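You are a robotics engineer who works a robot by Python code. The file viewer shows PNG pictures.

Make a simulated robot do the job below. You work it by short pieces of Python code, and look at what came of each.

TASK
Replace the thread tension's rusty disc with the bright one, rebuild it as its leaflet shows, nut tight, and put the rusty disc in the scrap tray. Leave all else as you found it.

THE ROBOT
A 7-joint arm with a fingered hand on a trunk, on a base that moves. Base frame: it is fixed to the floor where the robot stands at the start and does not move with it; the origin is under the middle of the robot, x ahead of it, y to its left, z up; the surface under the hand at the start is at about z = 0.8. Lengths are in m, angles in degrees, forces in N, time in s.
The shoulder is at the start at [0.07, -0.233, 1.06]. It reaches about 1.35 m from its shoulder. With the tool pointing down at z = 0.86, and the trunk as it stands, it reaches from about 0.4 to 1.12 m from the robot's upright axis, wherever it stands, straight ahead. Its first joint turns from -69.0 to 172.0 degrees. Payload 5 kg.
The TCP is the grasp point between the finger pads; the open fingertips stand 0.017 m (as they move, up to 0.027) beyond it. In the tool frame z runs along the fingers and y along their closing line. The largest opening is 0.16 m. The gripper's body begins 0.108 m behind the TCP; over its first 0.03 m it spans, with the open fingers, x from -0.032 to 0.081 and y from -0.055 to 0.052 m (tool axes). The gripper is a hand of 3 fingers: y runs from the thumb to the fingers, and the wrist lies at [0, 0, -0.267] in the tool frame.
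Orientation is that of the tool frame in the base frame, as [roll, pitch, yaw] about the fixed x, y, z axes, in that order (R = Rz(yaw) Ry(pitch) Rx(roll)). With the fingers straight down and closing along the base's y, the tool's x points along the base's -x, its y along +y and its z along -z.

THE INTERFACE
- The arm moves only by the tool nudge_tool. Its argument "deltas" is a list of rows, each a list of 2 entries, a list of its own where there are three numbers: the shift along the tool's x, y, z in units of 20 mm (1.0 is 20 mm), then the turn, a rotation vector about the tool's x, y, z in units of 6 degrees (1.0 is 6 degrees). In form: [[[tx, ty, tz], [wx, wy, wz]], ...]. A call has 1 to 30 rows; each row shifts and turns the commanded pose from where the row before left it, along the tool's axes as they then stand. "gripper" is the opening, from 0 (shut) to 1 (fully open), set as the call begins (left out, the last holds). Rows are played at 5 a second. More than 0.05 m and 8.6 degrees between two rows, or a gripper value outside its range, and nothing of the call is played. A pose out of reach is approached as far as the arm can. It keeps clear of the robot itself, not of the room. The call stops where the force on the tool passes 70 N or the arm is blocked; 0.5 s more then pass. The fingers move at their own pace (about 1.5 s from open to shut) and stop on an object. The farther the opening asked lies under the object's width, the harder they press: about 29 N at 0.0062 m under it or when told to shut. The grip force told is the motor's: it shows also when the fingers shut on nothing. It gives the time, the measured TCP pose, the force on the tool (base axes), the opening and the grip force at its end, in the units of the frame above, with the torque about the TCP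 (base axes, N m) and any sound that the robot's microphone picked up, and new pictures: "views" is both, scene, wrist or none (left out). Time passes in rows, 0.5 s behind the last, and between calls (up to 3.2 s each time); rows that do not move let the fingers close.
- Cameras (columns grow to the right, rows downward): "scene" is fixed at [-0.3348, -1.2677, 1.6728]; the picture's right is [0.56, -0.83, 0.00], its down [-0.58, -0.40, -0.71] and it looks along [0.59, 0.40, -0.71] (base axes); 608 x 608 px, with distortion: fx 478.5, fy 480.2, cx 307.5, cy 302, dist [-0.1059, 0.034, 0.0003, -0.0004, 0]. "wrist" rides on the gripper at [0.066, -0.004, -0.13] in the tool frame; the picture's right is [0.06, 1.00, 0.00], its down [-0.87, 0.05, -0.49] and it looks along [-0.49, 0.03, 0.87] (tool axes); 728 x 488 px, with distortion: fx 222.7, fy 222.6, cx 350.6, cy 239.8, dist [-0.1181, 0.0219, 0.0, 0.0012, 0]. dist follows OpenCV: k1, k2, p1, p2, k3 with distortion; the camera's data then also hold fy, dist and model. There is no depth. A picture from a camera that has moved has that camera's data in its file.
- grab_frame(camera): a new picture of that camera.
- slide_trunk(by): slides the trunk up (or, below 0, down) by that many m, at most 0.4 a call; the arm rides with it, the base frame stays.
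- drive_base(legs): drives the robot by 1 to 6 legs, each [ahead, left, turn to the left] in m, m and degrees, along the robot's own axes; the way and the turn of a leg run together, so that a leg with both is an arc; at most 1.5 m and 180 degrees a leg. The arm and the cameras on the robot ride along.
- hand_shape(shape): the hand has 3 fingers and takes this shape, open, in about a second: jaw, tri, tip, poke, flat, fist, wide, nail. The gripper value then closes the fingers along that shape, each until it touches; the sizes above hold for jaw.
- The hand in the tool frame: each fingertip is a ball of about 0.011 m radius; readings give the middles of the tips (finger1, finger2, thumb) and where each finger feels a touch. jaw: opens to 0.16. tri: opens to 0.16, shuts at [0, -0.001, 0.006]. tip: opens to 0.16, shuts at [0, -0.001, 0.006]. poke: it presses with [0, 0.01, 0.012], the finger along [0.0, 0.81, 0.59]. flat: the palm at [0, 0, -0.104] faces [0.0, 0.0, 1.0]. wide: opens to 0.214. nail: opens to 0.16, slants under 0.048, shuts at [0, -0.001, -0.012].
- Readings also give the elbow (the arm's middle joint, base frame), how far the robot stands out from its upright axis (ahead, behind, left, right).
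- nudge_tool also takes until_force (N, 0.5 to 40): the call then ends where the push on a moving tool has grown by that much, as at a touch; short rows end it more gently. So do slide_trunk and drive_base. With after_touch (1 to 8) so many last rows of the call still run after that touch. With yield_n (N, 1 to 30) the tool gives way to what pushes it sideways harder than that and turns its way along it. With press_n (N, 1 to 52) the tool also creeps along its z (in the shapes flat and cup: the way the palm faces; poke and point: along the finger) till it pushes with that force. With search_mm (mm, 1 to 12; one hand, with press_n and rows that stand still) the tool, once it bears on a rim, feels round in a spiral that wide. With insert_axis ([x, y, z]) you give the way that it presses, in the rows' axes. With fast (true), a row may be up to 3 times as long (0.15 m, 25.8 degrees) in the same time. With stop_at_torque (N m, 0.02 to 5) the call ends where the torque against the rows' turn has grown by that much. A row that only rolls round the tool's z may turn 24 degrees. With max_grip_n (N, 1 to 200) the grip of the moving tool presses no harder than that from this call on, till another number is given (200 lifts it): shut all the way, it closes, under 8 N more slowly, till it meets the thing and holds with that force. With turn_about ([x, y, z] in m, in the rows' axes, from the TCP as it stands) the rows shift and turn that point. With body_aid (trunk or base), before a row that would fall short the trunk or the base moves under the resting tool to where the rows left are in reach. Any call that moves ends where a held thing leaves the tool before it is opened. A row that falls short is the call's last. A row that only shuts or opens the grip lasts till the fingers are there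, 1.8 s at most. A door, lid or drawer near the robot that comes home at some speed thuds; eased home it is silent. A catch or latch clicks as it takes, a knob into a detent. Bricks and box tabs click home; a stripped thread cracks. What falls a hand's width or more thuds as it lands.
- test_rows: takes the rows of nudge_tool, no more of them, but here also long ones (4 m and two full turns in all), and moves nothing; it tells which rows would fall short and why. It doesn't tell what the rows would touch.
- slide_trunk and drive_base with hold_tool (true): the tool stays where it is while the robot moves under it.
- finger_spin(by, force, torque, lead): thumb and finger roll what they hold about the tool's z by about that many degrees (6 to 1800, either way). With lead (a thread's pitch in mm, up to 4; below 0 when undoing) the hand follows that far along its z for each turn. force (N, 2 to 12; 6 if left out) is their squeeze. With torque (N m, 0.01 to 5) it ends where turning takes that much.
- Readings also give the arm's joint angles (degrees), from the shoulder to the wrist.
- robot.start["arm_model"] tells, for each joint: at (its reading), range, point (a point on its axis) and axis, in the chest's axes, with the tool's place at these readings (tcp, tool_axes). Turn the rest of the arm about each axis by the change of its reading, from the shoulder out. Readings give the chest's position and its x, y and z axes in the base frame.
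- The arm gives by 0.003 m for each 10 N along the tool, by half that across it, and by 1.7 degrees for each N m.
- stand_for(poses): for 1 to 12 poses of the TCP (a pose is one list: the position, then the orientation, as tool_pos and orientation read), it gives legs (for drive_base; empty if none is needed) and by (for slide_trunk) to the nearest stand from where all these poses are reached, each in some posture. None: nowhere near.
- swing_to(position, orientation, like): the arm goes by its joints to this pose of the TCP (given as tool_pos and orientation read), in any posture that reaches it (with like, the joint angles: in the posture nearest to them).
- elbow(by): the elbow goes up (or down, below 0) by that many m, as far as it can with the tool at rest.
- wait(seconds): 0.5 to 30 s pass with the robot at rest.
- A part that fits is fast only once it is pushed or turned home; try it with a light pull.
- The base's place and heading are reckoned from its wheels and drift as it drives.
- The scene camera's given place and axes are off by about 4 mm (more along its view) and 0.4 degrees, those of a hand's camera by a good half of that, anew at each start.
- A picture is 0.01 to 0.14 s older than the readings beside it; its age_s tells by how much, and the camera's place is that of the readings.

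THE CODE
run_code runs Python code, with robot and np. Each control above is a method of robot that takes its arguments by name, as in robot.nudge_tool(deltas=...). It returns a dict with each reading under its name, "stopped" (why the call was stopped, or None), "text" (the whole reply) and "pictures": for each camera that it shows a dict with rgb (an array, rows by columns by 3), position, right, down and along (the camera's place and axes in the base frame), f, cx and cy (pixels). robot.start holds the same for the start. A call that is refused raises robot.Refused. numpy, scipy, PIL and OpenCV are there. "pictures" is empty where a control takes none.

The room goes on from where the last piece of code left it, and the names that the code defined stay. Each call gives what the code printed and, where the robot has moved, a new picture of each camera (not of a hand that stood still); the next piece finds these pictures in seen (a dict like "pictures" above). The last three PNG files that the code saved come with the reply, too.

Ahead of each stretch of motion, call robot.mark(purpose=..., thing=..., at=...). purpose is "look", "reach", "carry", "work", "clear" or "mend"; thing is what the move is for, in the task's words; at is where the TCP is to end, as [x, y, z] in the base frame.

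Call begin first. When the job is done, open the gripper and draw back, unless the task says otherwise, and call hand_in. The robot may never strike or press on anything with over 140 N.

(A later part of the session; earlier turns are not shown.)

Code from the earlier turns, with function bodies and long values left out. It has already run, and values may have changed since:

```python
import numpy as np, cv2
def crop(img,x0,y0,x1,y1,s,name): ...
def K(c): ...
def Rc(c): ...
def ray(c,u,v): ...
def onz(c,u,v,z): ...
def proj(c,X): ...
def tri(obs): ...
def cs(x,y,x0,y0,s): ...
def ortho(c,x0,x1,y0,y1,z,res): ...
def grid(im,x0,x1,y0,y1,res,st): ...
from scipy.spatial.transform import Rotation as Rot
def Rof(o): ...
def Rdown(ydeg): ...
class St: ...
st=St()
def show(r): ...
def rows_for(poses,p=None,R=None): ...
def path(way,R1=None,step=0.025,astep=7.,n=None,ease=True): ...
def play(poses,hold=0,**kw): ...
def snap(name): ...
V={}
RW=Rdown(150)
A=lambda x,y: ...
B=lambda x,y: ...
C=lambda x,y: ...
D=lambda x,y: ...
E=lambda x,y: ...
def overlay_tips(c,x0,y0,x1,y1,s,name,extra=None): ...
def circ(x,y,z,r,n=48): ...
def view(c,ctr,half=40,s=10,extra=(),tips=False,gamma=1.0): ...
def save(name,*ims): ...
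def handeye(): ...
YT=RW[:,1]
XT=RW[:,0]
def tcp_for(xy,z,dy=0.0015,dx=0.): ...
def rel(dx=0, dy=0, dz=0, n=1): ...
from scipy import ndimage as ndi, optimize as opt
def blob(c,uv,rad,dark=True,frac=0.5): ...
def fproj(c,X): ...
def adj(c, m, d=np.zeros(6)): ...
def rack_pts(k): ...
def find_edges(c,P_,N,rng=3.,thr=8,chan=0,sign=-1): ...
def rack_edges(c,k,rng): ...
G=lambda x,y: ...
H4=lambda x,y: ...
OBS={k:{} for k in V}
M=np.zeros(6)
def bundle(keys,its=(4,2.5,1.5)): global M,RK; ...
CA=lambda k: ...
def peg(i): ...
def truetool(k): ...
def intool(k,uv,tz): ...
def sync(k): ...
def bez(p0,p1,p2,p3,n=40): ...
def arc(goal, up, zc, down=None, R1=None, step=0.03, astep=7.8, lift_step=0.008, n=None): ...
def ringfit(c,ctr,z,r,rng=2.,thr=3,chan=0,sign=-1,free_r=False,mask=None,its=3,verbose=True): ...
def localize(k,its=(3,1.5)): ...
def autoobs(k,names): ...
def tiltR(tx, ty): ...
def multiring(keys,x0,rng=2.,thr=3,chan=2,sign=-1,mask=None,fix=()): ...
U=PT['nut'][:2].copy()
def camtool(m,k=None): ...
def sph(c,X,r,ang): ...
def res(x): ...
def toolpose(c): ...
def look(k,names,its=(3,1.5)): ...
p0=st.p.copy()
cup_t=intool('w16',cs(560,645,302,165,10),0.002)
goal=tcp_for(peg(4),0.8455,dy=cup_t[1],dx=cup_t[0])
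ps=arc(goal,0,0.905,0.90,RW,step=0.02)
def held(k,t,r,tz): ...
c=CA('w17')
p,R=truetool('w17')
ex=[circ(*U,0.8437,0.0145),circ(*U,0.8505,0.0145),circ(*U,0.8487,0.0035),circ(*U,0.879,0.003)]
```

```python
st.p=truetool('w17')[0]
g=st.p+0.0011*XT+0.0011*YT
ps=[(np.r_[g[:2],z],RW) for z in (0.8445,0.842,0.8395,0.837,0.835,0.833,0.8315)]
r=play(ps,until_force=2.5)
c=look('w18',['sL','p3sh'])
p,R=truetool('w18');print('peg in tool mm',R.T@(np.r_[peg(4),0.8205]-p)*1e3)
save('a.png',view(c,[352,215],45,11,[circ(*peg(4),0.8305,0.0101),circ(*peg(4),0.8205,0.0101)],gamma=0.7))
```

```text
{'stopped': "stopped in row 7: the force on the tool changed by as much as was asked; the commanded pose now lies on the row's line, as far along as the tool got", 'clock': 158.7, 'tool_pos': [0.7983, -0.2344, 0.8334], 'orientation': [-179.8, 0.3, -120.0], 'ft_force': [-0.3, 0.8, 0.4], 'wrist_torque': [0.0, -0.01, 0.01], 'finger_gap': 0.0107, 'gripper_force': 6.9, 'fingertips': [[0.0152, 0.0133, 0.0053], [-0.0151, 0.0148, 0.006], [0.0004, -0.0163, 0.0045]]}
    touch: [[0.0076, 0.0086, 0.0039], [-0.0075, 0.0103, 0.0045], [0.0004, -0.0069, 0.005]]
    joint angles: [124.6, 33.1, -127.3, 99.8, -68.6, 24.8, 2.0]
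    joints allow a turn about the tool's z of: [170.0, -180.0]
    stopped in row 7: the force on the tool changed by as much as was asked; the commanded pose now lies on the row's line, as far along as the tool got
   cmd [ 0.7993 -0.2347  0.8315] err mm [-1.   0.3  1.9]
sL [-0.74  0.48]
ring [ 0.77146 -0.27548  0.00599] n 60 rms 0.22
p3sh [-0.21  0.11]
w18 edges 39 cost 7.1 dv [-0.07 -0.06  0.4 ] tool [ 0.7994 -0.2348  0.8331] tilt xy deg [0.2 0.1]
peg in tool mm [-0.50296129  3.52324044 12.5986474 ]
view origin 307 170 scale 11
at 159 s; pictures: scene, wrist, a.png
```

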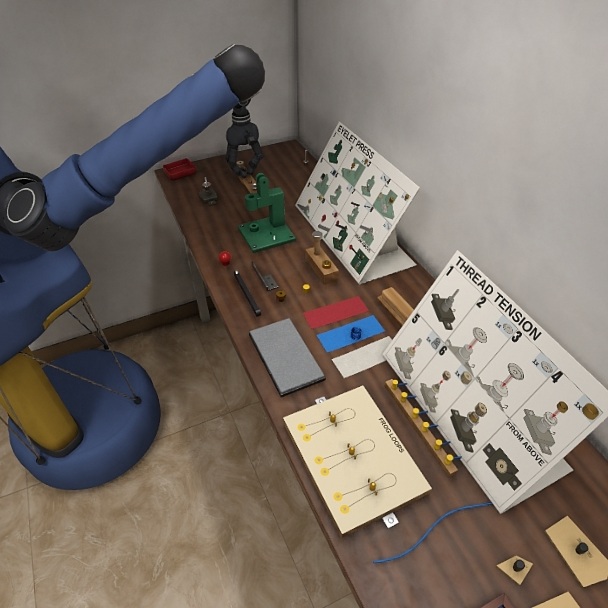

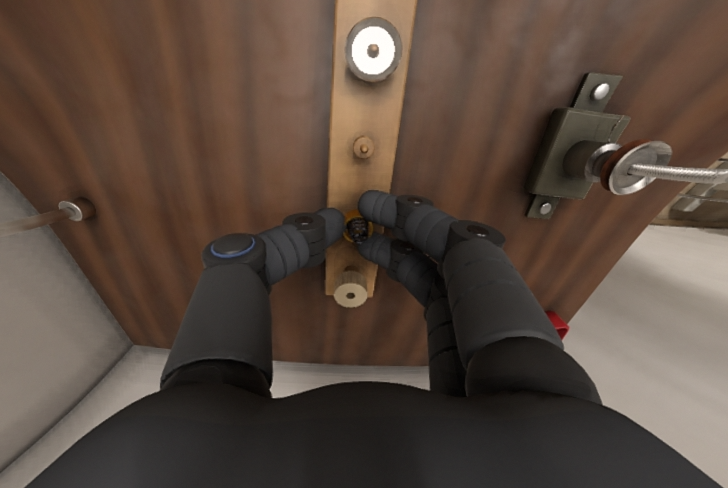

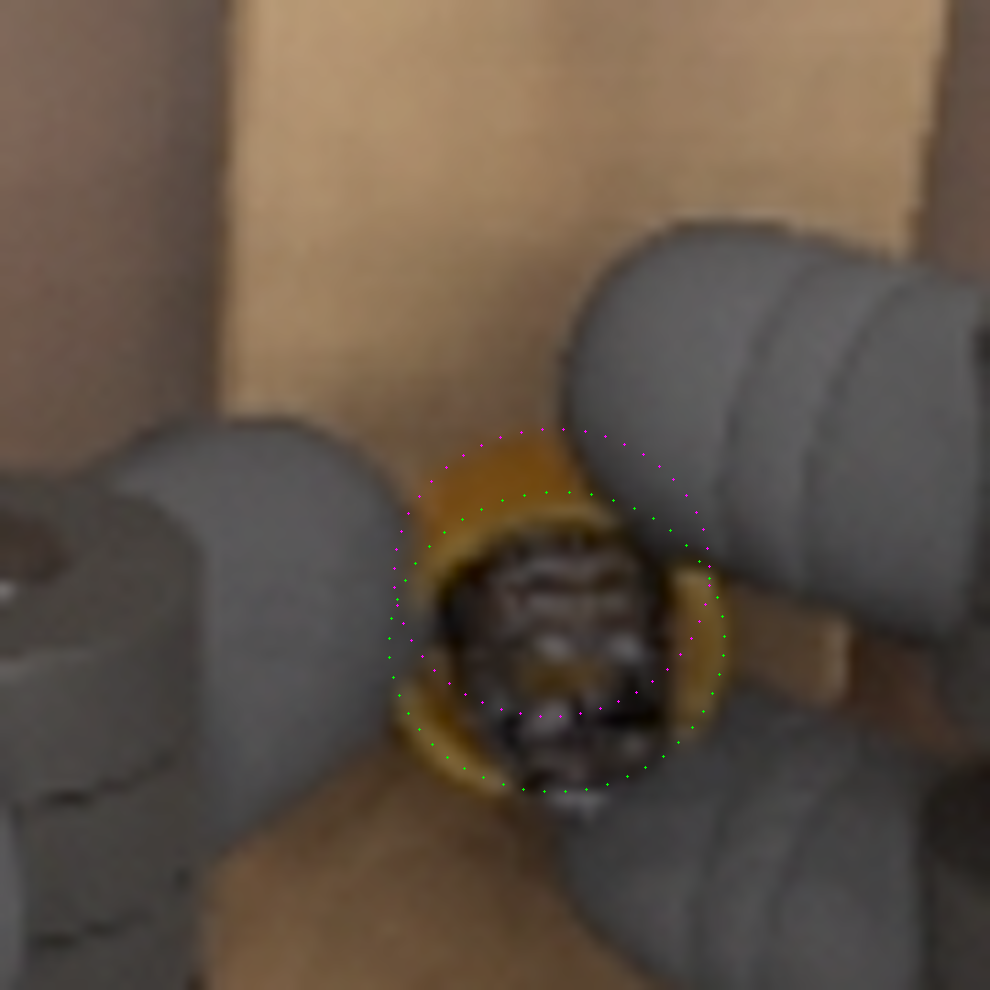

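```python
U=np.array([0.6327,-0.2049])
st.p=truetool('w18')[0]
robot.mark(purpose='clear',thing='the brass cup on its peg',at=list(st.p+[0,0,0.03]))
r=play([(st.p.copy(),st.R)]*2+[(st.p+[0,0,z],st.R) for z in (0.004,0.012,0.022)],gripper=0.21)
c=look('w19',['sL','p3sh'])
goal=tcp_for(U,0.872,dy=0.0025,dx=-0.0006)
robot.mark(purpose='reach',thing='the good upper disc',at=list(goal-[0,0,0.0167]))
r=play(arc(goal,0,0.925,0.93,RW),hold=1)
c=look('w20',['sR'])
p,R=truetool('w20');print('rim in tool mm',R.T@(np.r_[U,0.8498]-p)*1e3)
save('a.png',view(CA('w19'),[*peg(4),0.83],45,8,[circ(*peg(4),0.8305,0.0101)],gamma=0.7),view(c,[352,215],45,8,[circ(*U,0.8505,0.0146)],gamma=0.7))
```

```text
{'stopped': None, 'clock': 160.9, 'tool_pos': [0.7978, -0.235, 0.854], 'orientation': [-179.8, 0.3, -120.0], 'ft_force': [-0.6, 0.7, 0.6], 'wrist_torque': [-0.02, -0.04, 0.01], 'finger_gap': 0.0332, 'gripper_force': 0.1, 'fingertips': [[0.0143, 0.0269, 0.0062], [-0.0151, 0.027, 0.0061], [0.0001, -0.0274, 0.0049]]}
    joint angles: [125.9, 33.1, -126.7, 99.5, -69.9, 26.1, 1.4]
    joints allow a turn about the tool's z of: [170.0, -180.0]
   cmd [ 0.7994 -0.2348  0.8551] err mm [-1.6 -0.2 -1.1]
sL [ 0.23 -0.6 ]
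ring [ 0.77056 -0.27592  0.00588] n 60 rms 0.23
p3sh [ 0.71 -1.08]
w19 edges 68 cost 12.9 dv [0.73 0.41 0.24] tool [ 0.7983 -0.2348  0.8546] tilt xy deg [0.27 0.06]
{'stopped': None, 'clock': 163.1, 'tool_pos': [0.6341, -0.2075, 0.8714], 'orientation': [-179.9, 0.1, -120.0], 'ft_force': [0.0, 0.7, -0.5], 'wrist_torque': [-0.02, -0.01, 0.02], 'finger_gap': 0.0333, 'gripper_force': 0.1, 'fingertips': [[0.0143, 0.0269, 0.0062], [-0.0151, 0.027, 0.0061], [0.0001, -0.0274, 0.0049]]}
    joint angles: [131.6, 40.0, -121.5, 123.2, -70.8, 23.9, 18.5]
    joints allow a turn about the tool's z of: [150.0, -190.0]
   cmd [ 0.6346 -0.2067  0.872 ] err mm [-0.5 -0.8 -0.6]
sR [ 0.35 -0.88]
w20 edges 60 cost 3.6 dv [0.39 0.18 1.08] tool [ 0.6336 -0.2069  0.8714] tilt xy deg [0.18 0.1 ]
rim in tool mm [-1.21402423  1.85999055 21.64684742]
view origin 310 171 scale 8
view origin 307 170 scale 8
at 163 s; pictures: scene, wrist, a.png
```

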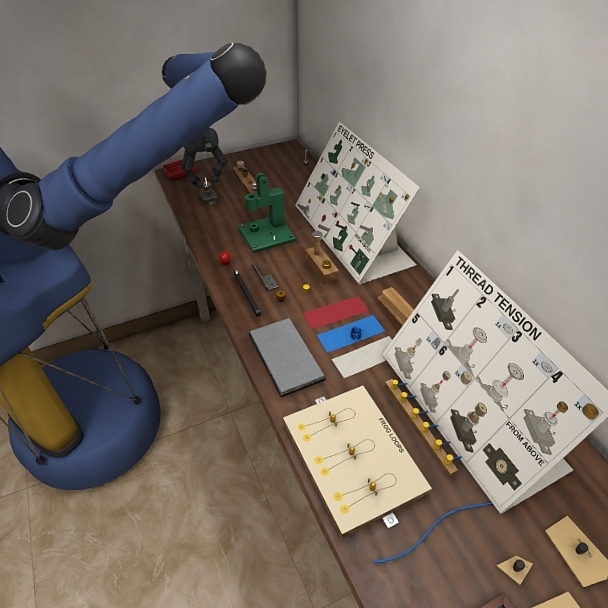

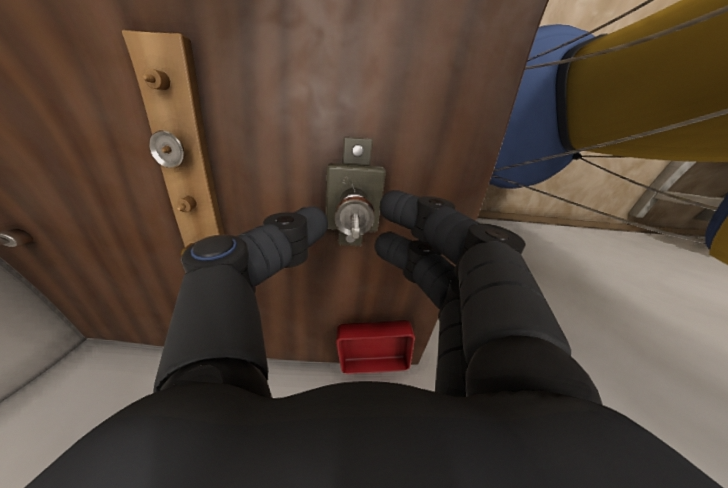

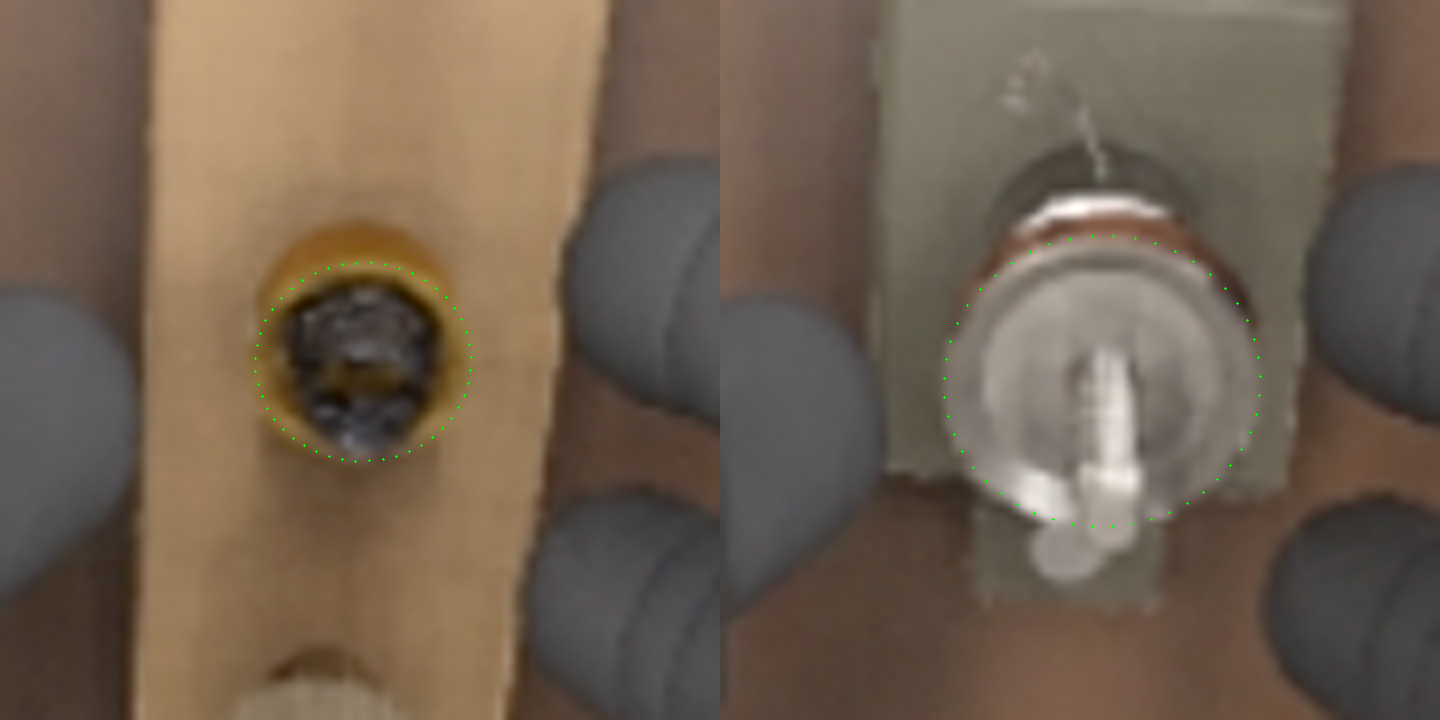

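```python
st.p=truetool('w20')[0]
g=tcp_for(U,0.8550,dy=0.002,dx=-0.0006)
r=play(path([g],step=0.006),hold=1)
c=look('w21',['sR'])
p,R=truetool('w21');q=R.T@(np.r_[U,0.8498]-p)*1e3;print('rim in tool mm',q)
if 4.2<q[2]<6.3:
    r=play([],hold=1,gripper=0.0,max_grip_n=3)
    c=look('w22',['sR'])
save('a.png',view(CA('w21'),[352,220],45,8,[circ(*U,0.8505,0.0146)],gamma=0.7),view(c,[352,220],45,8,[circ(*U,0.8505,0.0146)],gamma=0.7))
```

```text
{'stopped': None, 'clock': 164.3, 'tool_pos': [0.6331, -0.2063, 0.855], 'orientation': [-179.9, 0.2, -119.8], 'ft_force': [0.8, -0.1, 0.9], 'wrist_torque': [0.0, -0.02, 0.02], 'finger_gap': 0.0333, 'gripper_force': 0.0, 'fingertips': [[0.0143, 0.0269, 0.0062], [-0.0151, 0.027, 0.0061], [0.0001, -0.0274, 0.0049]]}
    joint angles: [130.1, 40.0, -121.7, 123.5, -70.2, 22.2, 18.9]
    joints allow a turn about the tool's z of: [150.0, -190.0]
   cmd [ 0.6341 -0.2064  0.855 ] err mm [-1.   0.1  0. ]
sR [-0.37 -0.88]
w21 edges 61 cost 6.0 dv [-0.1   0.41 -0.44] tool [ 0.6329 -0.2058  0.8542] tilt xy deg [0.2  0.09]
rim in tool mm [-0.65500498  0.64214875  4.44929458]
{'stopped': None, 'clock': 165.8, 'tool_pos': [0.6333, -0.2067, 0.8552], 'orientation': [-179.9, 0.2, -119.8], 'ft_force': [0.1, -1.2, 0.6], 'wrist_torque': [-0.03, -0.02, 0.03], 'finger_gap': 0.0196, 'gripper_force': 2.7, 'fingertips': [[0.0146, 0.0183, 0.0063], [-0.0149, 0.0195, 0.0074], [0.0, -0.0233, 0.0048]]}
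    mean force: [0.3, -0.21, -0.15]
    touch: [[0.0075, 0.0129, 0.0034], [-0.0097, 0.0132, 0.0035], [-0.0019, -0.0124, 0.004]]
    joint angles: [130.1, 40.1, -121.7, 123.5, -70.2, 22.2, 18.9]
    joints allow a turn about the tool's z of: [150.0, -190.0]
   cmd [ 0.6341 -0.2064  0.855 ] err mm [-0.8 -0.3  0.2]
sR [-0.51 -0.73]
w22 edges 62 cost 5.3 dv [-0.18  0.37 -0.28] tool [ 0.633  -0.2062  0.8545] tilt xy deg [0.22 0.11]
view origin 307 175 scale 8
view origin 307 175 scale 8
at 166 s; pictures: scene, wrist, a.png
```

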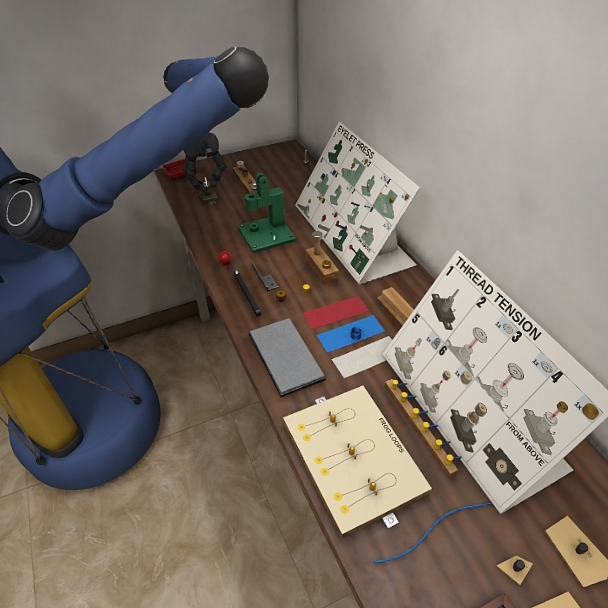

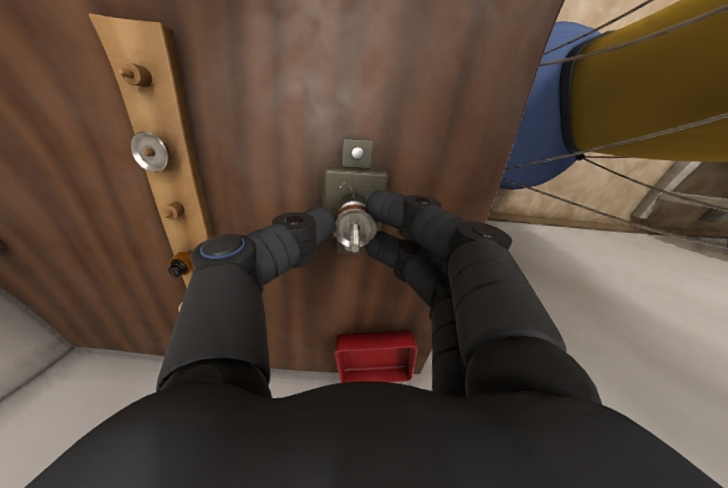

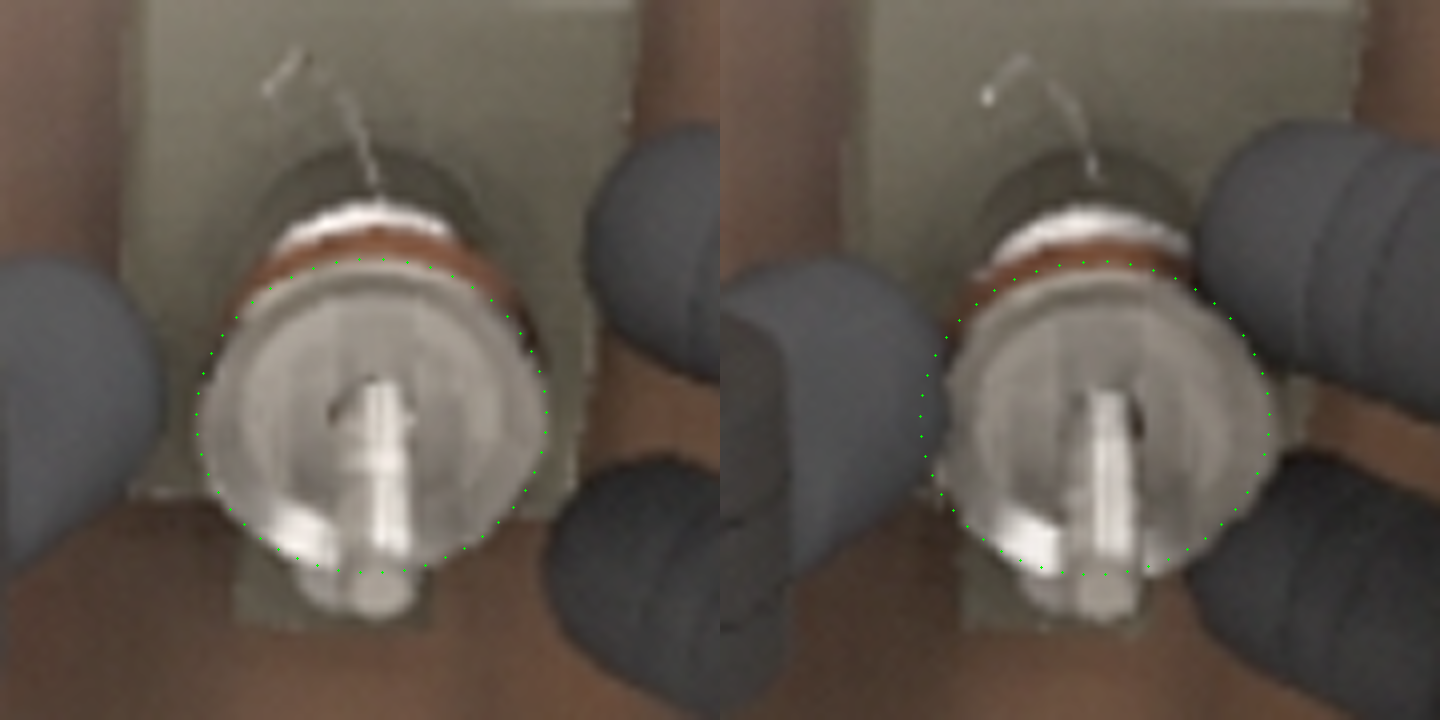

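```python
robot.mark(purpose='carry',thing='the good upper disc, to a rack peg',at=list(tcp_for(peg(3),0.828,dy=0.002)))
p0=st.p-0.0012*YT
r=play([(p0+[0,0,z],st.R) for z in (0.001,0.003,0.006,0.009)],until_force=2)
c=look('w23',['sR'])
p,R=truetool('w23');print('stud in tool mm',R.T@(np.r_[U,p[2]-0.005]-p)*1e3)
save('a.png',view(CA('w22'),[352,220],45,8,gamma=0.7),view(c,[352,220],45,8,[circ(*U,0.8437,0.0146)],gamma=0.7))
```

```text
{'stopped': None, 'clock': 167.1, 'tool_pos': [0.635, -0.209, 0.8642], 'orientation': [-179.9, 0.3, -120.0], 'ft_force': [0.7, -0.6, -0.3], 'wrist_torque': [-0.02, 0.01, -0.02], 'finger_gap': 0.018, 'gripper_force': 2.8, 'fingertips': [[0.0155, 0.0163, 0.0063], [-0.0148, 0.0182, 0.0059], [-0.0005, -0.0213, 0.0042]]}
    touch: [-, -, [-0.001, -0.0102, 0.0023]]
    joint angles: [131.2, 39.9, -122.1, 123.0, -70.2, 23.2, 18.4]
    joints allow a turn about the tool's z of: [150.0, -190.0]
   cmd [ 0.6352 -0.207   0.864 ] err mm [-0.2 -2.   0.2]
sR [ 0.03 -1.18]
w23 edges 62 cost 2.6 dv [0.29 0.55 0.28] tool [ 0.6357 -0.2076  0.8644] tilt xy deg [0.17 0.12]
stud in tool mm [-0.853237    3.96830684  4.99700037]
view origin 307 175 scale 8
view origin 307 175 scale 8
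at 167 s; pictures: scene, wrist, a.png
```

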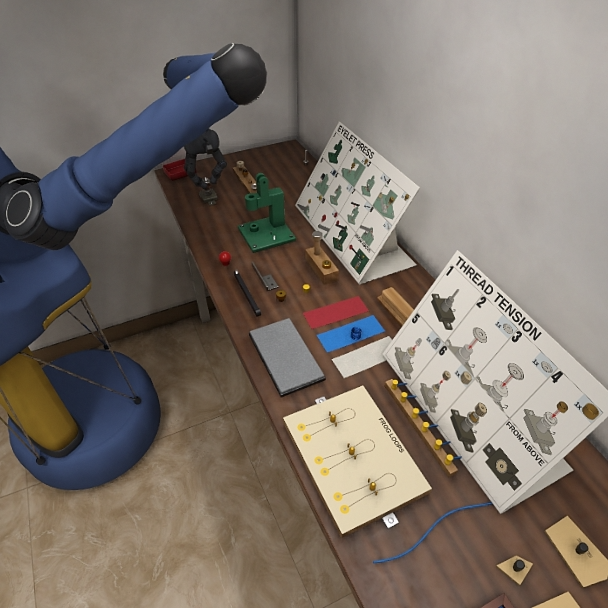

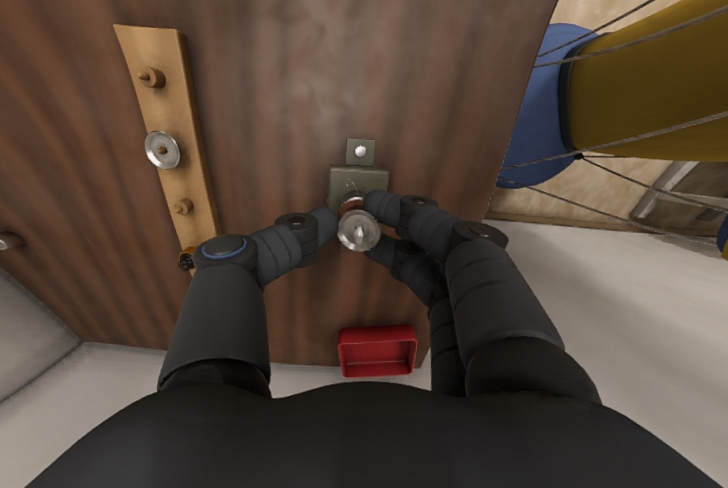

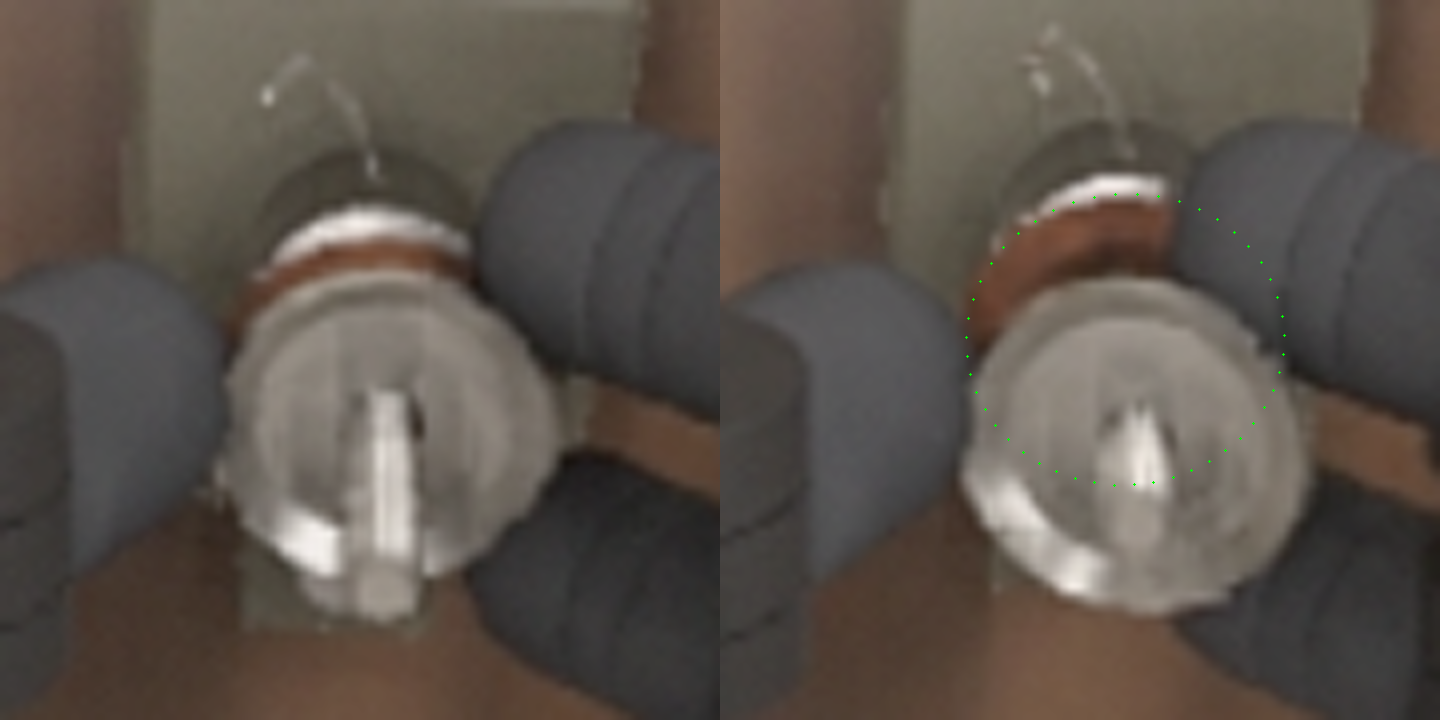

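```python
def discpts(x,r=0.0146,n=72,off=0.):
    R=Rot.from_rotvec([x[3],x[4],0]).as_matrix();th=np.linspace(0,2*np.pi,n,endpoint=False)
    N=np.stack([np.cos(th),np.sin(th),0*th],1)@R.T
    return x[:3]+r*N+off*R[:,2],N,R[:,2]
def ct_img(k):
    c=camtool(M);c['rgb']=V[k]['rgb'];return c
def discfit(k,x0,r=0.0146,rng=3,chan=2,thr=4,skip=(),prior=None):
    # pose of the rim circle in the tool frame
    c=ct_img(k);x=np.array(x0,float);g=c['rgb'][...,chan].astype(float)
    for it in range(4):
        P_,N,_=discpts(x,r);uv=fproj(c,P_);t=np.roll(uv,-1,0)-np.roll(uv,1,0);t/=np.linalg.norm(t,axis=1)[:,None]
        n=np.stack([t[:,1],-t[:,0]],1);n*=np.sign(np.sum(n*(uv-uv.mean(0)),1))[:,None]
        s=np.arange(-1,1.001,.025)*(rng if it<2 else 1.5);ii=[];o=[]
        for i in range(len(uv)):
            if any(a<=i*5<=b for a,b in skip): continue
            q=uv[i]+np.outer(s,n[i]);I=ndi.map_coordinates(g,[q[:,1],q[:,0]],order=1)
            d=-ndi.gaussian_filter1d(I,0.5/(s[1]-s[0]),order=1,mode='nearest')/(s[1]-s[0]);m=d.argmax()
            if d[m]>thr and 2<m<len(s)-3: ii.append(i);o.append(uv[i]+s[m]*n[i])
        o=np.array(o);w=np.array(prior if prior is not None else [1,1,1,1,1.])
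        f=lambda y:np.r_[np.sum((fproj(c,discpts(y,r)[0][ii])-o)*n[ii],1),(y-x0)/w*0.3]
        S=opt.least_squares(f,x,loss='soft_l1',f_scale=0.3,x_scale=[1e-3]*3+[.05]*2);x=S.x
    print(k,'disc in tool mm',np.round(x[:3]*1e3,2),'tilt about x,y deg',np.round(np.degrees(x[3:]),1),'n',len(ii),'rms',np.round(np.sqrt(np.mean(S.fun**2)),2))
    return x
x21=discfit('w21',[-0.0006,0.0006,0.004,0,0],skip=[(150,210)])
x22=discfit('w22',[-0.001,0.002,0.003,0,0],skip=[(150,210)])
x23=discfit('w23',[-0.001,0.004,0.001,0,0.2])
ims=[]
for k,x in (('w21',x21),('w22',x22),('w23',x23)):
    c=ct_img(k);ims.append(view(c,[356,228],32,8,[discpts(x)[0],discpts(x,0.0034,20,0.002)[0]],gamma=0.7))
save('a.png',*ims)
```

```text
w21 disc in tool mm [-1.78  0.69  6.04] tilt about x,y deg [ 1.5 -4.3] n 59 rms 0.37
w22 disc in tool mm [-3.86  1.87  8.71] tilt about x,y deg [-1.6 -5.8] n 57 rms 0.46
w23 disc in tool mm [-2.38  4.02  2.56] tilt about x,y deg [-17.6  -8.6] n 72 rms 0.38
view origin 324 196 scale 8
view origin 324 196 scale 8
view origin 324 196 scale 8
at 167 s; pictures: a.png
```

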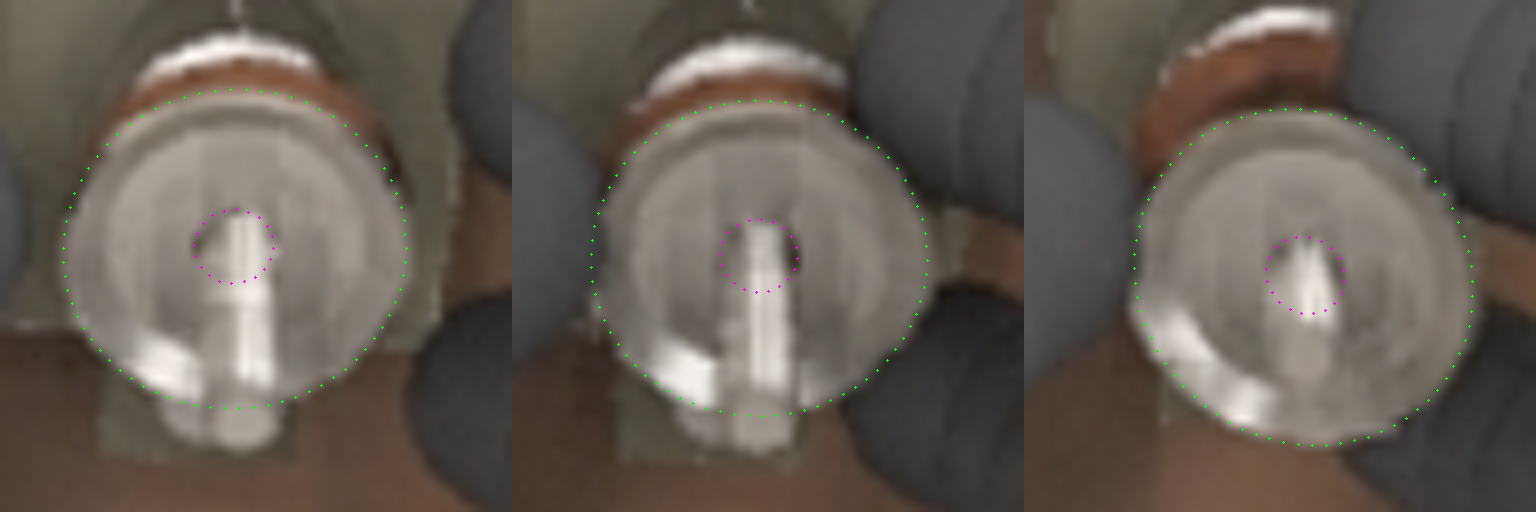

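```python
robot.mark(purpose='mend',thing='the good upper disc, new grip with the nails',at=list(tcp_for(U,0.852,dy=0.002)))
r=robot.hand_shape(shape='nail');show(r)
st.p=truetool('w23')[0]
r=play([(st.p+0.0015*YT,st.R)],hold=6,gripper=0.21,max_grip_n=4)
c=look('w24',['sR'])
print(r['text'])
save('a.png',view(c,[352,235],90,7,gamma=0.55))
save('b.png',view(seen['scene'] if False else robot.grab_frame(camera='scene')['pictures']['scene'],[207,170],40,14,gamma=0.6))
```

```text
{'stopped': None, 'clock': 168.0, 'tool_pos': [0.6347, -0.2088, 0.8642], 'orientation': [-179.9, 0.2, -119.9], 'ft_force': [-0.3, 0.5, 0.2], 'wrist_torque': [0.01, 0.02, 0.02], 'finger_gap': 0.1575, 'gripper_force': 0.0, 'fingertips': [[0.0152, 0.0822, 0.009], [-0.0148, 0.0824, 0.0095], [-0.0001, -0.0901, 0.0064]]}
    joint angles: [131.2, 39.9, -122.1, 123.1, -70.2, 23.2, 18.4]
{'stopped': None, 'clock': 169.9, 'tool_pos': [0.6337, -0.2073, 0.8652], 'orientation': [-179.9, 0.2, -119.9], 'ft_force': [-0.4, -0.1, -0.5], 'wrist_torque': [0.02, 0.0, 0.01], 'finger_gap': 0.0495, 'gripper_force': 0.1, 'fingertips': [[0.0149, 0.0286, -0.0112], [-0.015, 0.0298, -0.0112], [-0.0002, -0.0411, -0.0041]]}
    mean force: [-0.21, -0.02, 0.09]
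    joint angles: [131.2, 39.9, -121.9, 123.3, -70.2, 23.2, 18.7]
    joints allow a turn about the tool's z of: [150.0, -190.0]
   cmd [ 0.6344 -0.2069  0.8644] err mm [-0.7 -0.4  0.8]
sR [ 1.55 -0.96]
w24 edges 64 cost 3.4 dv [1.33 0.06 0.15] tool [ 0.6334 -0.2063  0.8645] tilt xy deg [0.13 0.12]
clock: 169.9
tool_pos: [0.6337, -0.2073, 0.8652]
orientation: [-179.9, 0.2, -119.9]
ft_force: [-0.4, -0.1, -0.5]
mean force: [-0.21, -0.02, 0.09]
wrist_torque: [0.02, 0.0, 0.01]
finger_gap: 0.0495
gripper_force: 0.1
shape: nail
fingertips: [[0.0149, 0.0286, -0.0112], [-0.015, 0.0298, -0.0112], [-0.0002, -0.0411, -0.0041]]
joint angles: [131.2, 39.9, -121.9, 123.3, -70.2, 23.2, 18.7]
elbow: [0.424, -0.5687, 1.3398]
joints allow a turn about the tool's z of: [150.0, -190.0]
trunk travel left (down, up): [-0.446, 0.494]
robot x, y, heading: [0.0031, 0.0019, -0.2]
stands out: [0.723, 0.28, 0.28, 0.67]
chest position: [0.0051, -0.0042, 1.0556]
chest axes: [[1.0, 0.0, -0.0039], [0.0, 1.0, 0.0039], [0.0039, -0.0039, 1.0]]
view origin 262 145 scale 7
view origin 167 130 scale 14
at 171 s; pictures: scene, wrist, a.png, b.png
```

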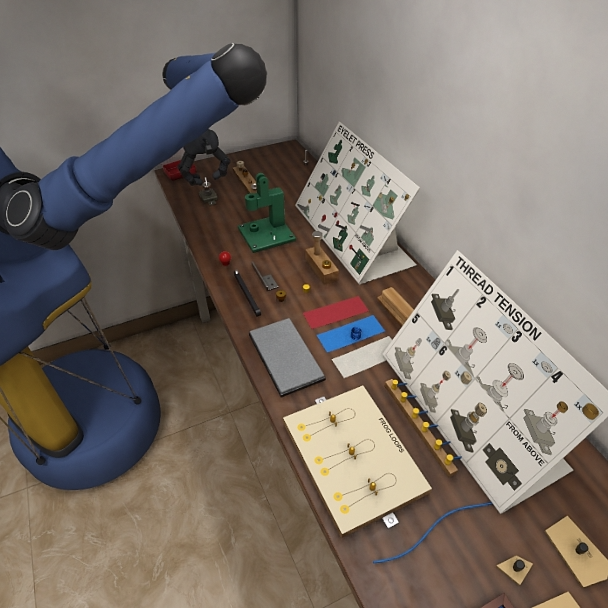

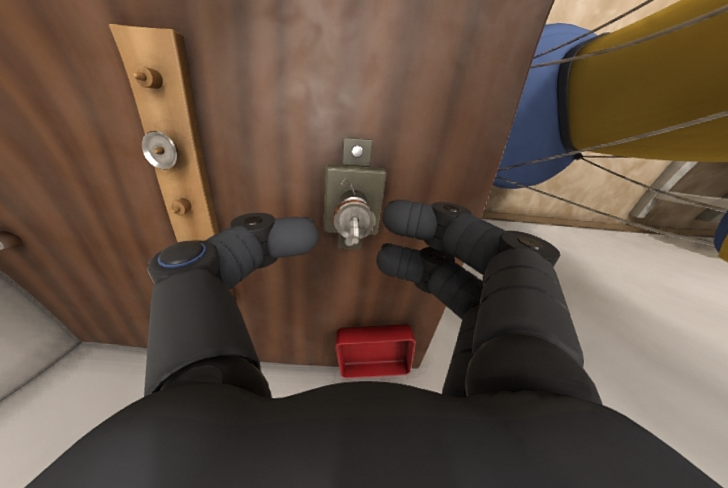

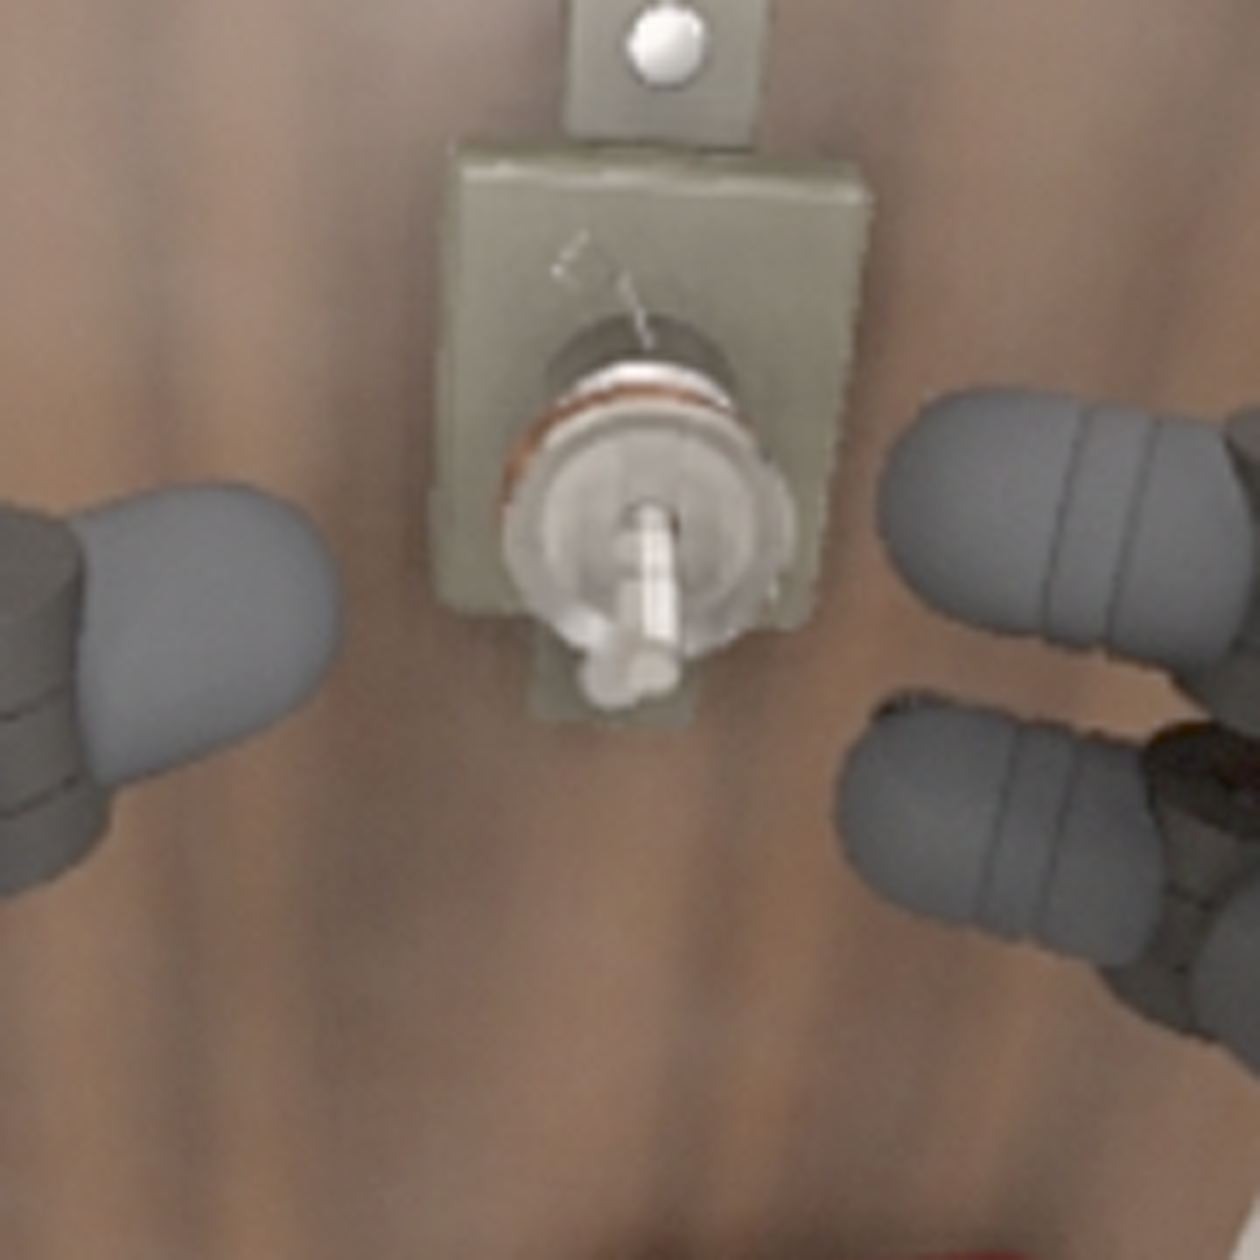

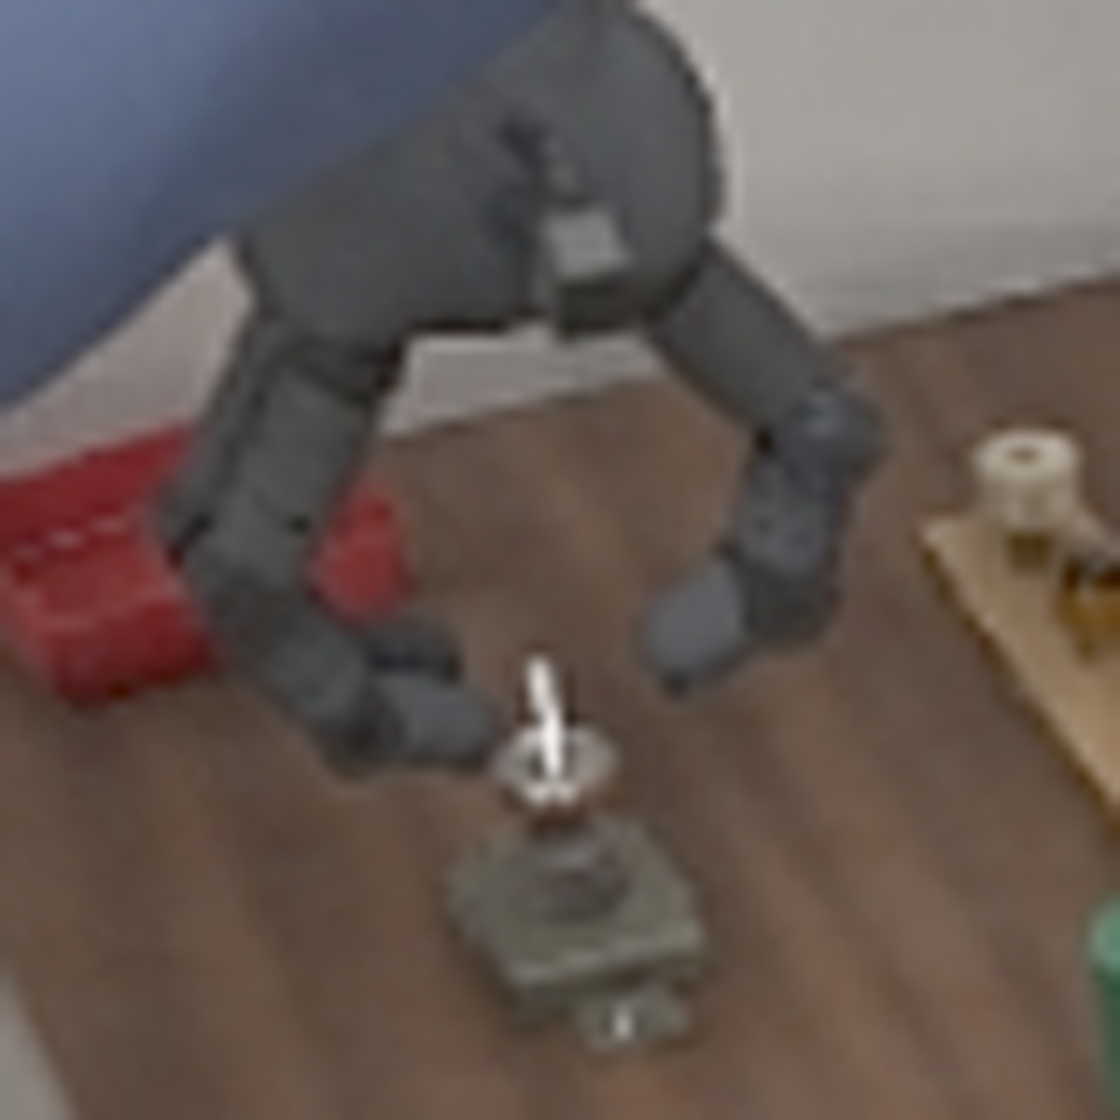

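```python
r=robot.wait(seconds=0.5);show(r)
c=look('w25',['sR'])
S=robot.grab_frame(camera='scene')['pictures']['scene']
cc=ct_img('w25')
save('a.png',view(cc,[352,235],70,9,[sph(cc,V['w25']['tips'][j],0.0116 if j==2 else 0.0097,np.linspace(0,6.28,50))[0] for j in range(3)],gamma=0.5))
save('b.png',view(S,[205,178],28,20,gamma=0.55))
```

```text
{'stopped': None, 'clock': 171.2, 'tool_pos': [0.6337, -0.2073, 0.8652], 'orientation': [-179.9, 0.2, -119.9], 'ft_force': [-0.5, 0.0, 0.4], 'wrist_torque': [-0.03, 0.03, 0.04], 'finger_gap': 0.0345, 'gripper_force': 0.0, 'fingertips': [[0.0147, 0.0285, -0.0115], [-0.0148, 0.0267, -0.0125], [-0.0002, -0.0292, -0.0136]]}
    mean force: [-0.38, 0.14, -0.26]
    joint angles: [131.2, 39.9, -121.9, 123.3, -70.2, 23.2, 18.7]
sR [ 1.51 -0.97]
w25 edges 59 cost 3.1 dv [1.31 0.08 0.17] tool [ 0.6334 -0.2063  0.8645] tilt xy deg [0.12 0.12]
view origin 282 165 scale 9
view origin 177 150 scale 20
at 171 s; pictures: scene, wrist, a.png, b.png
```

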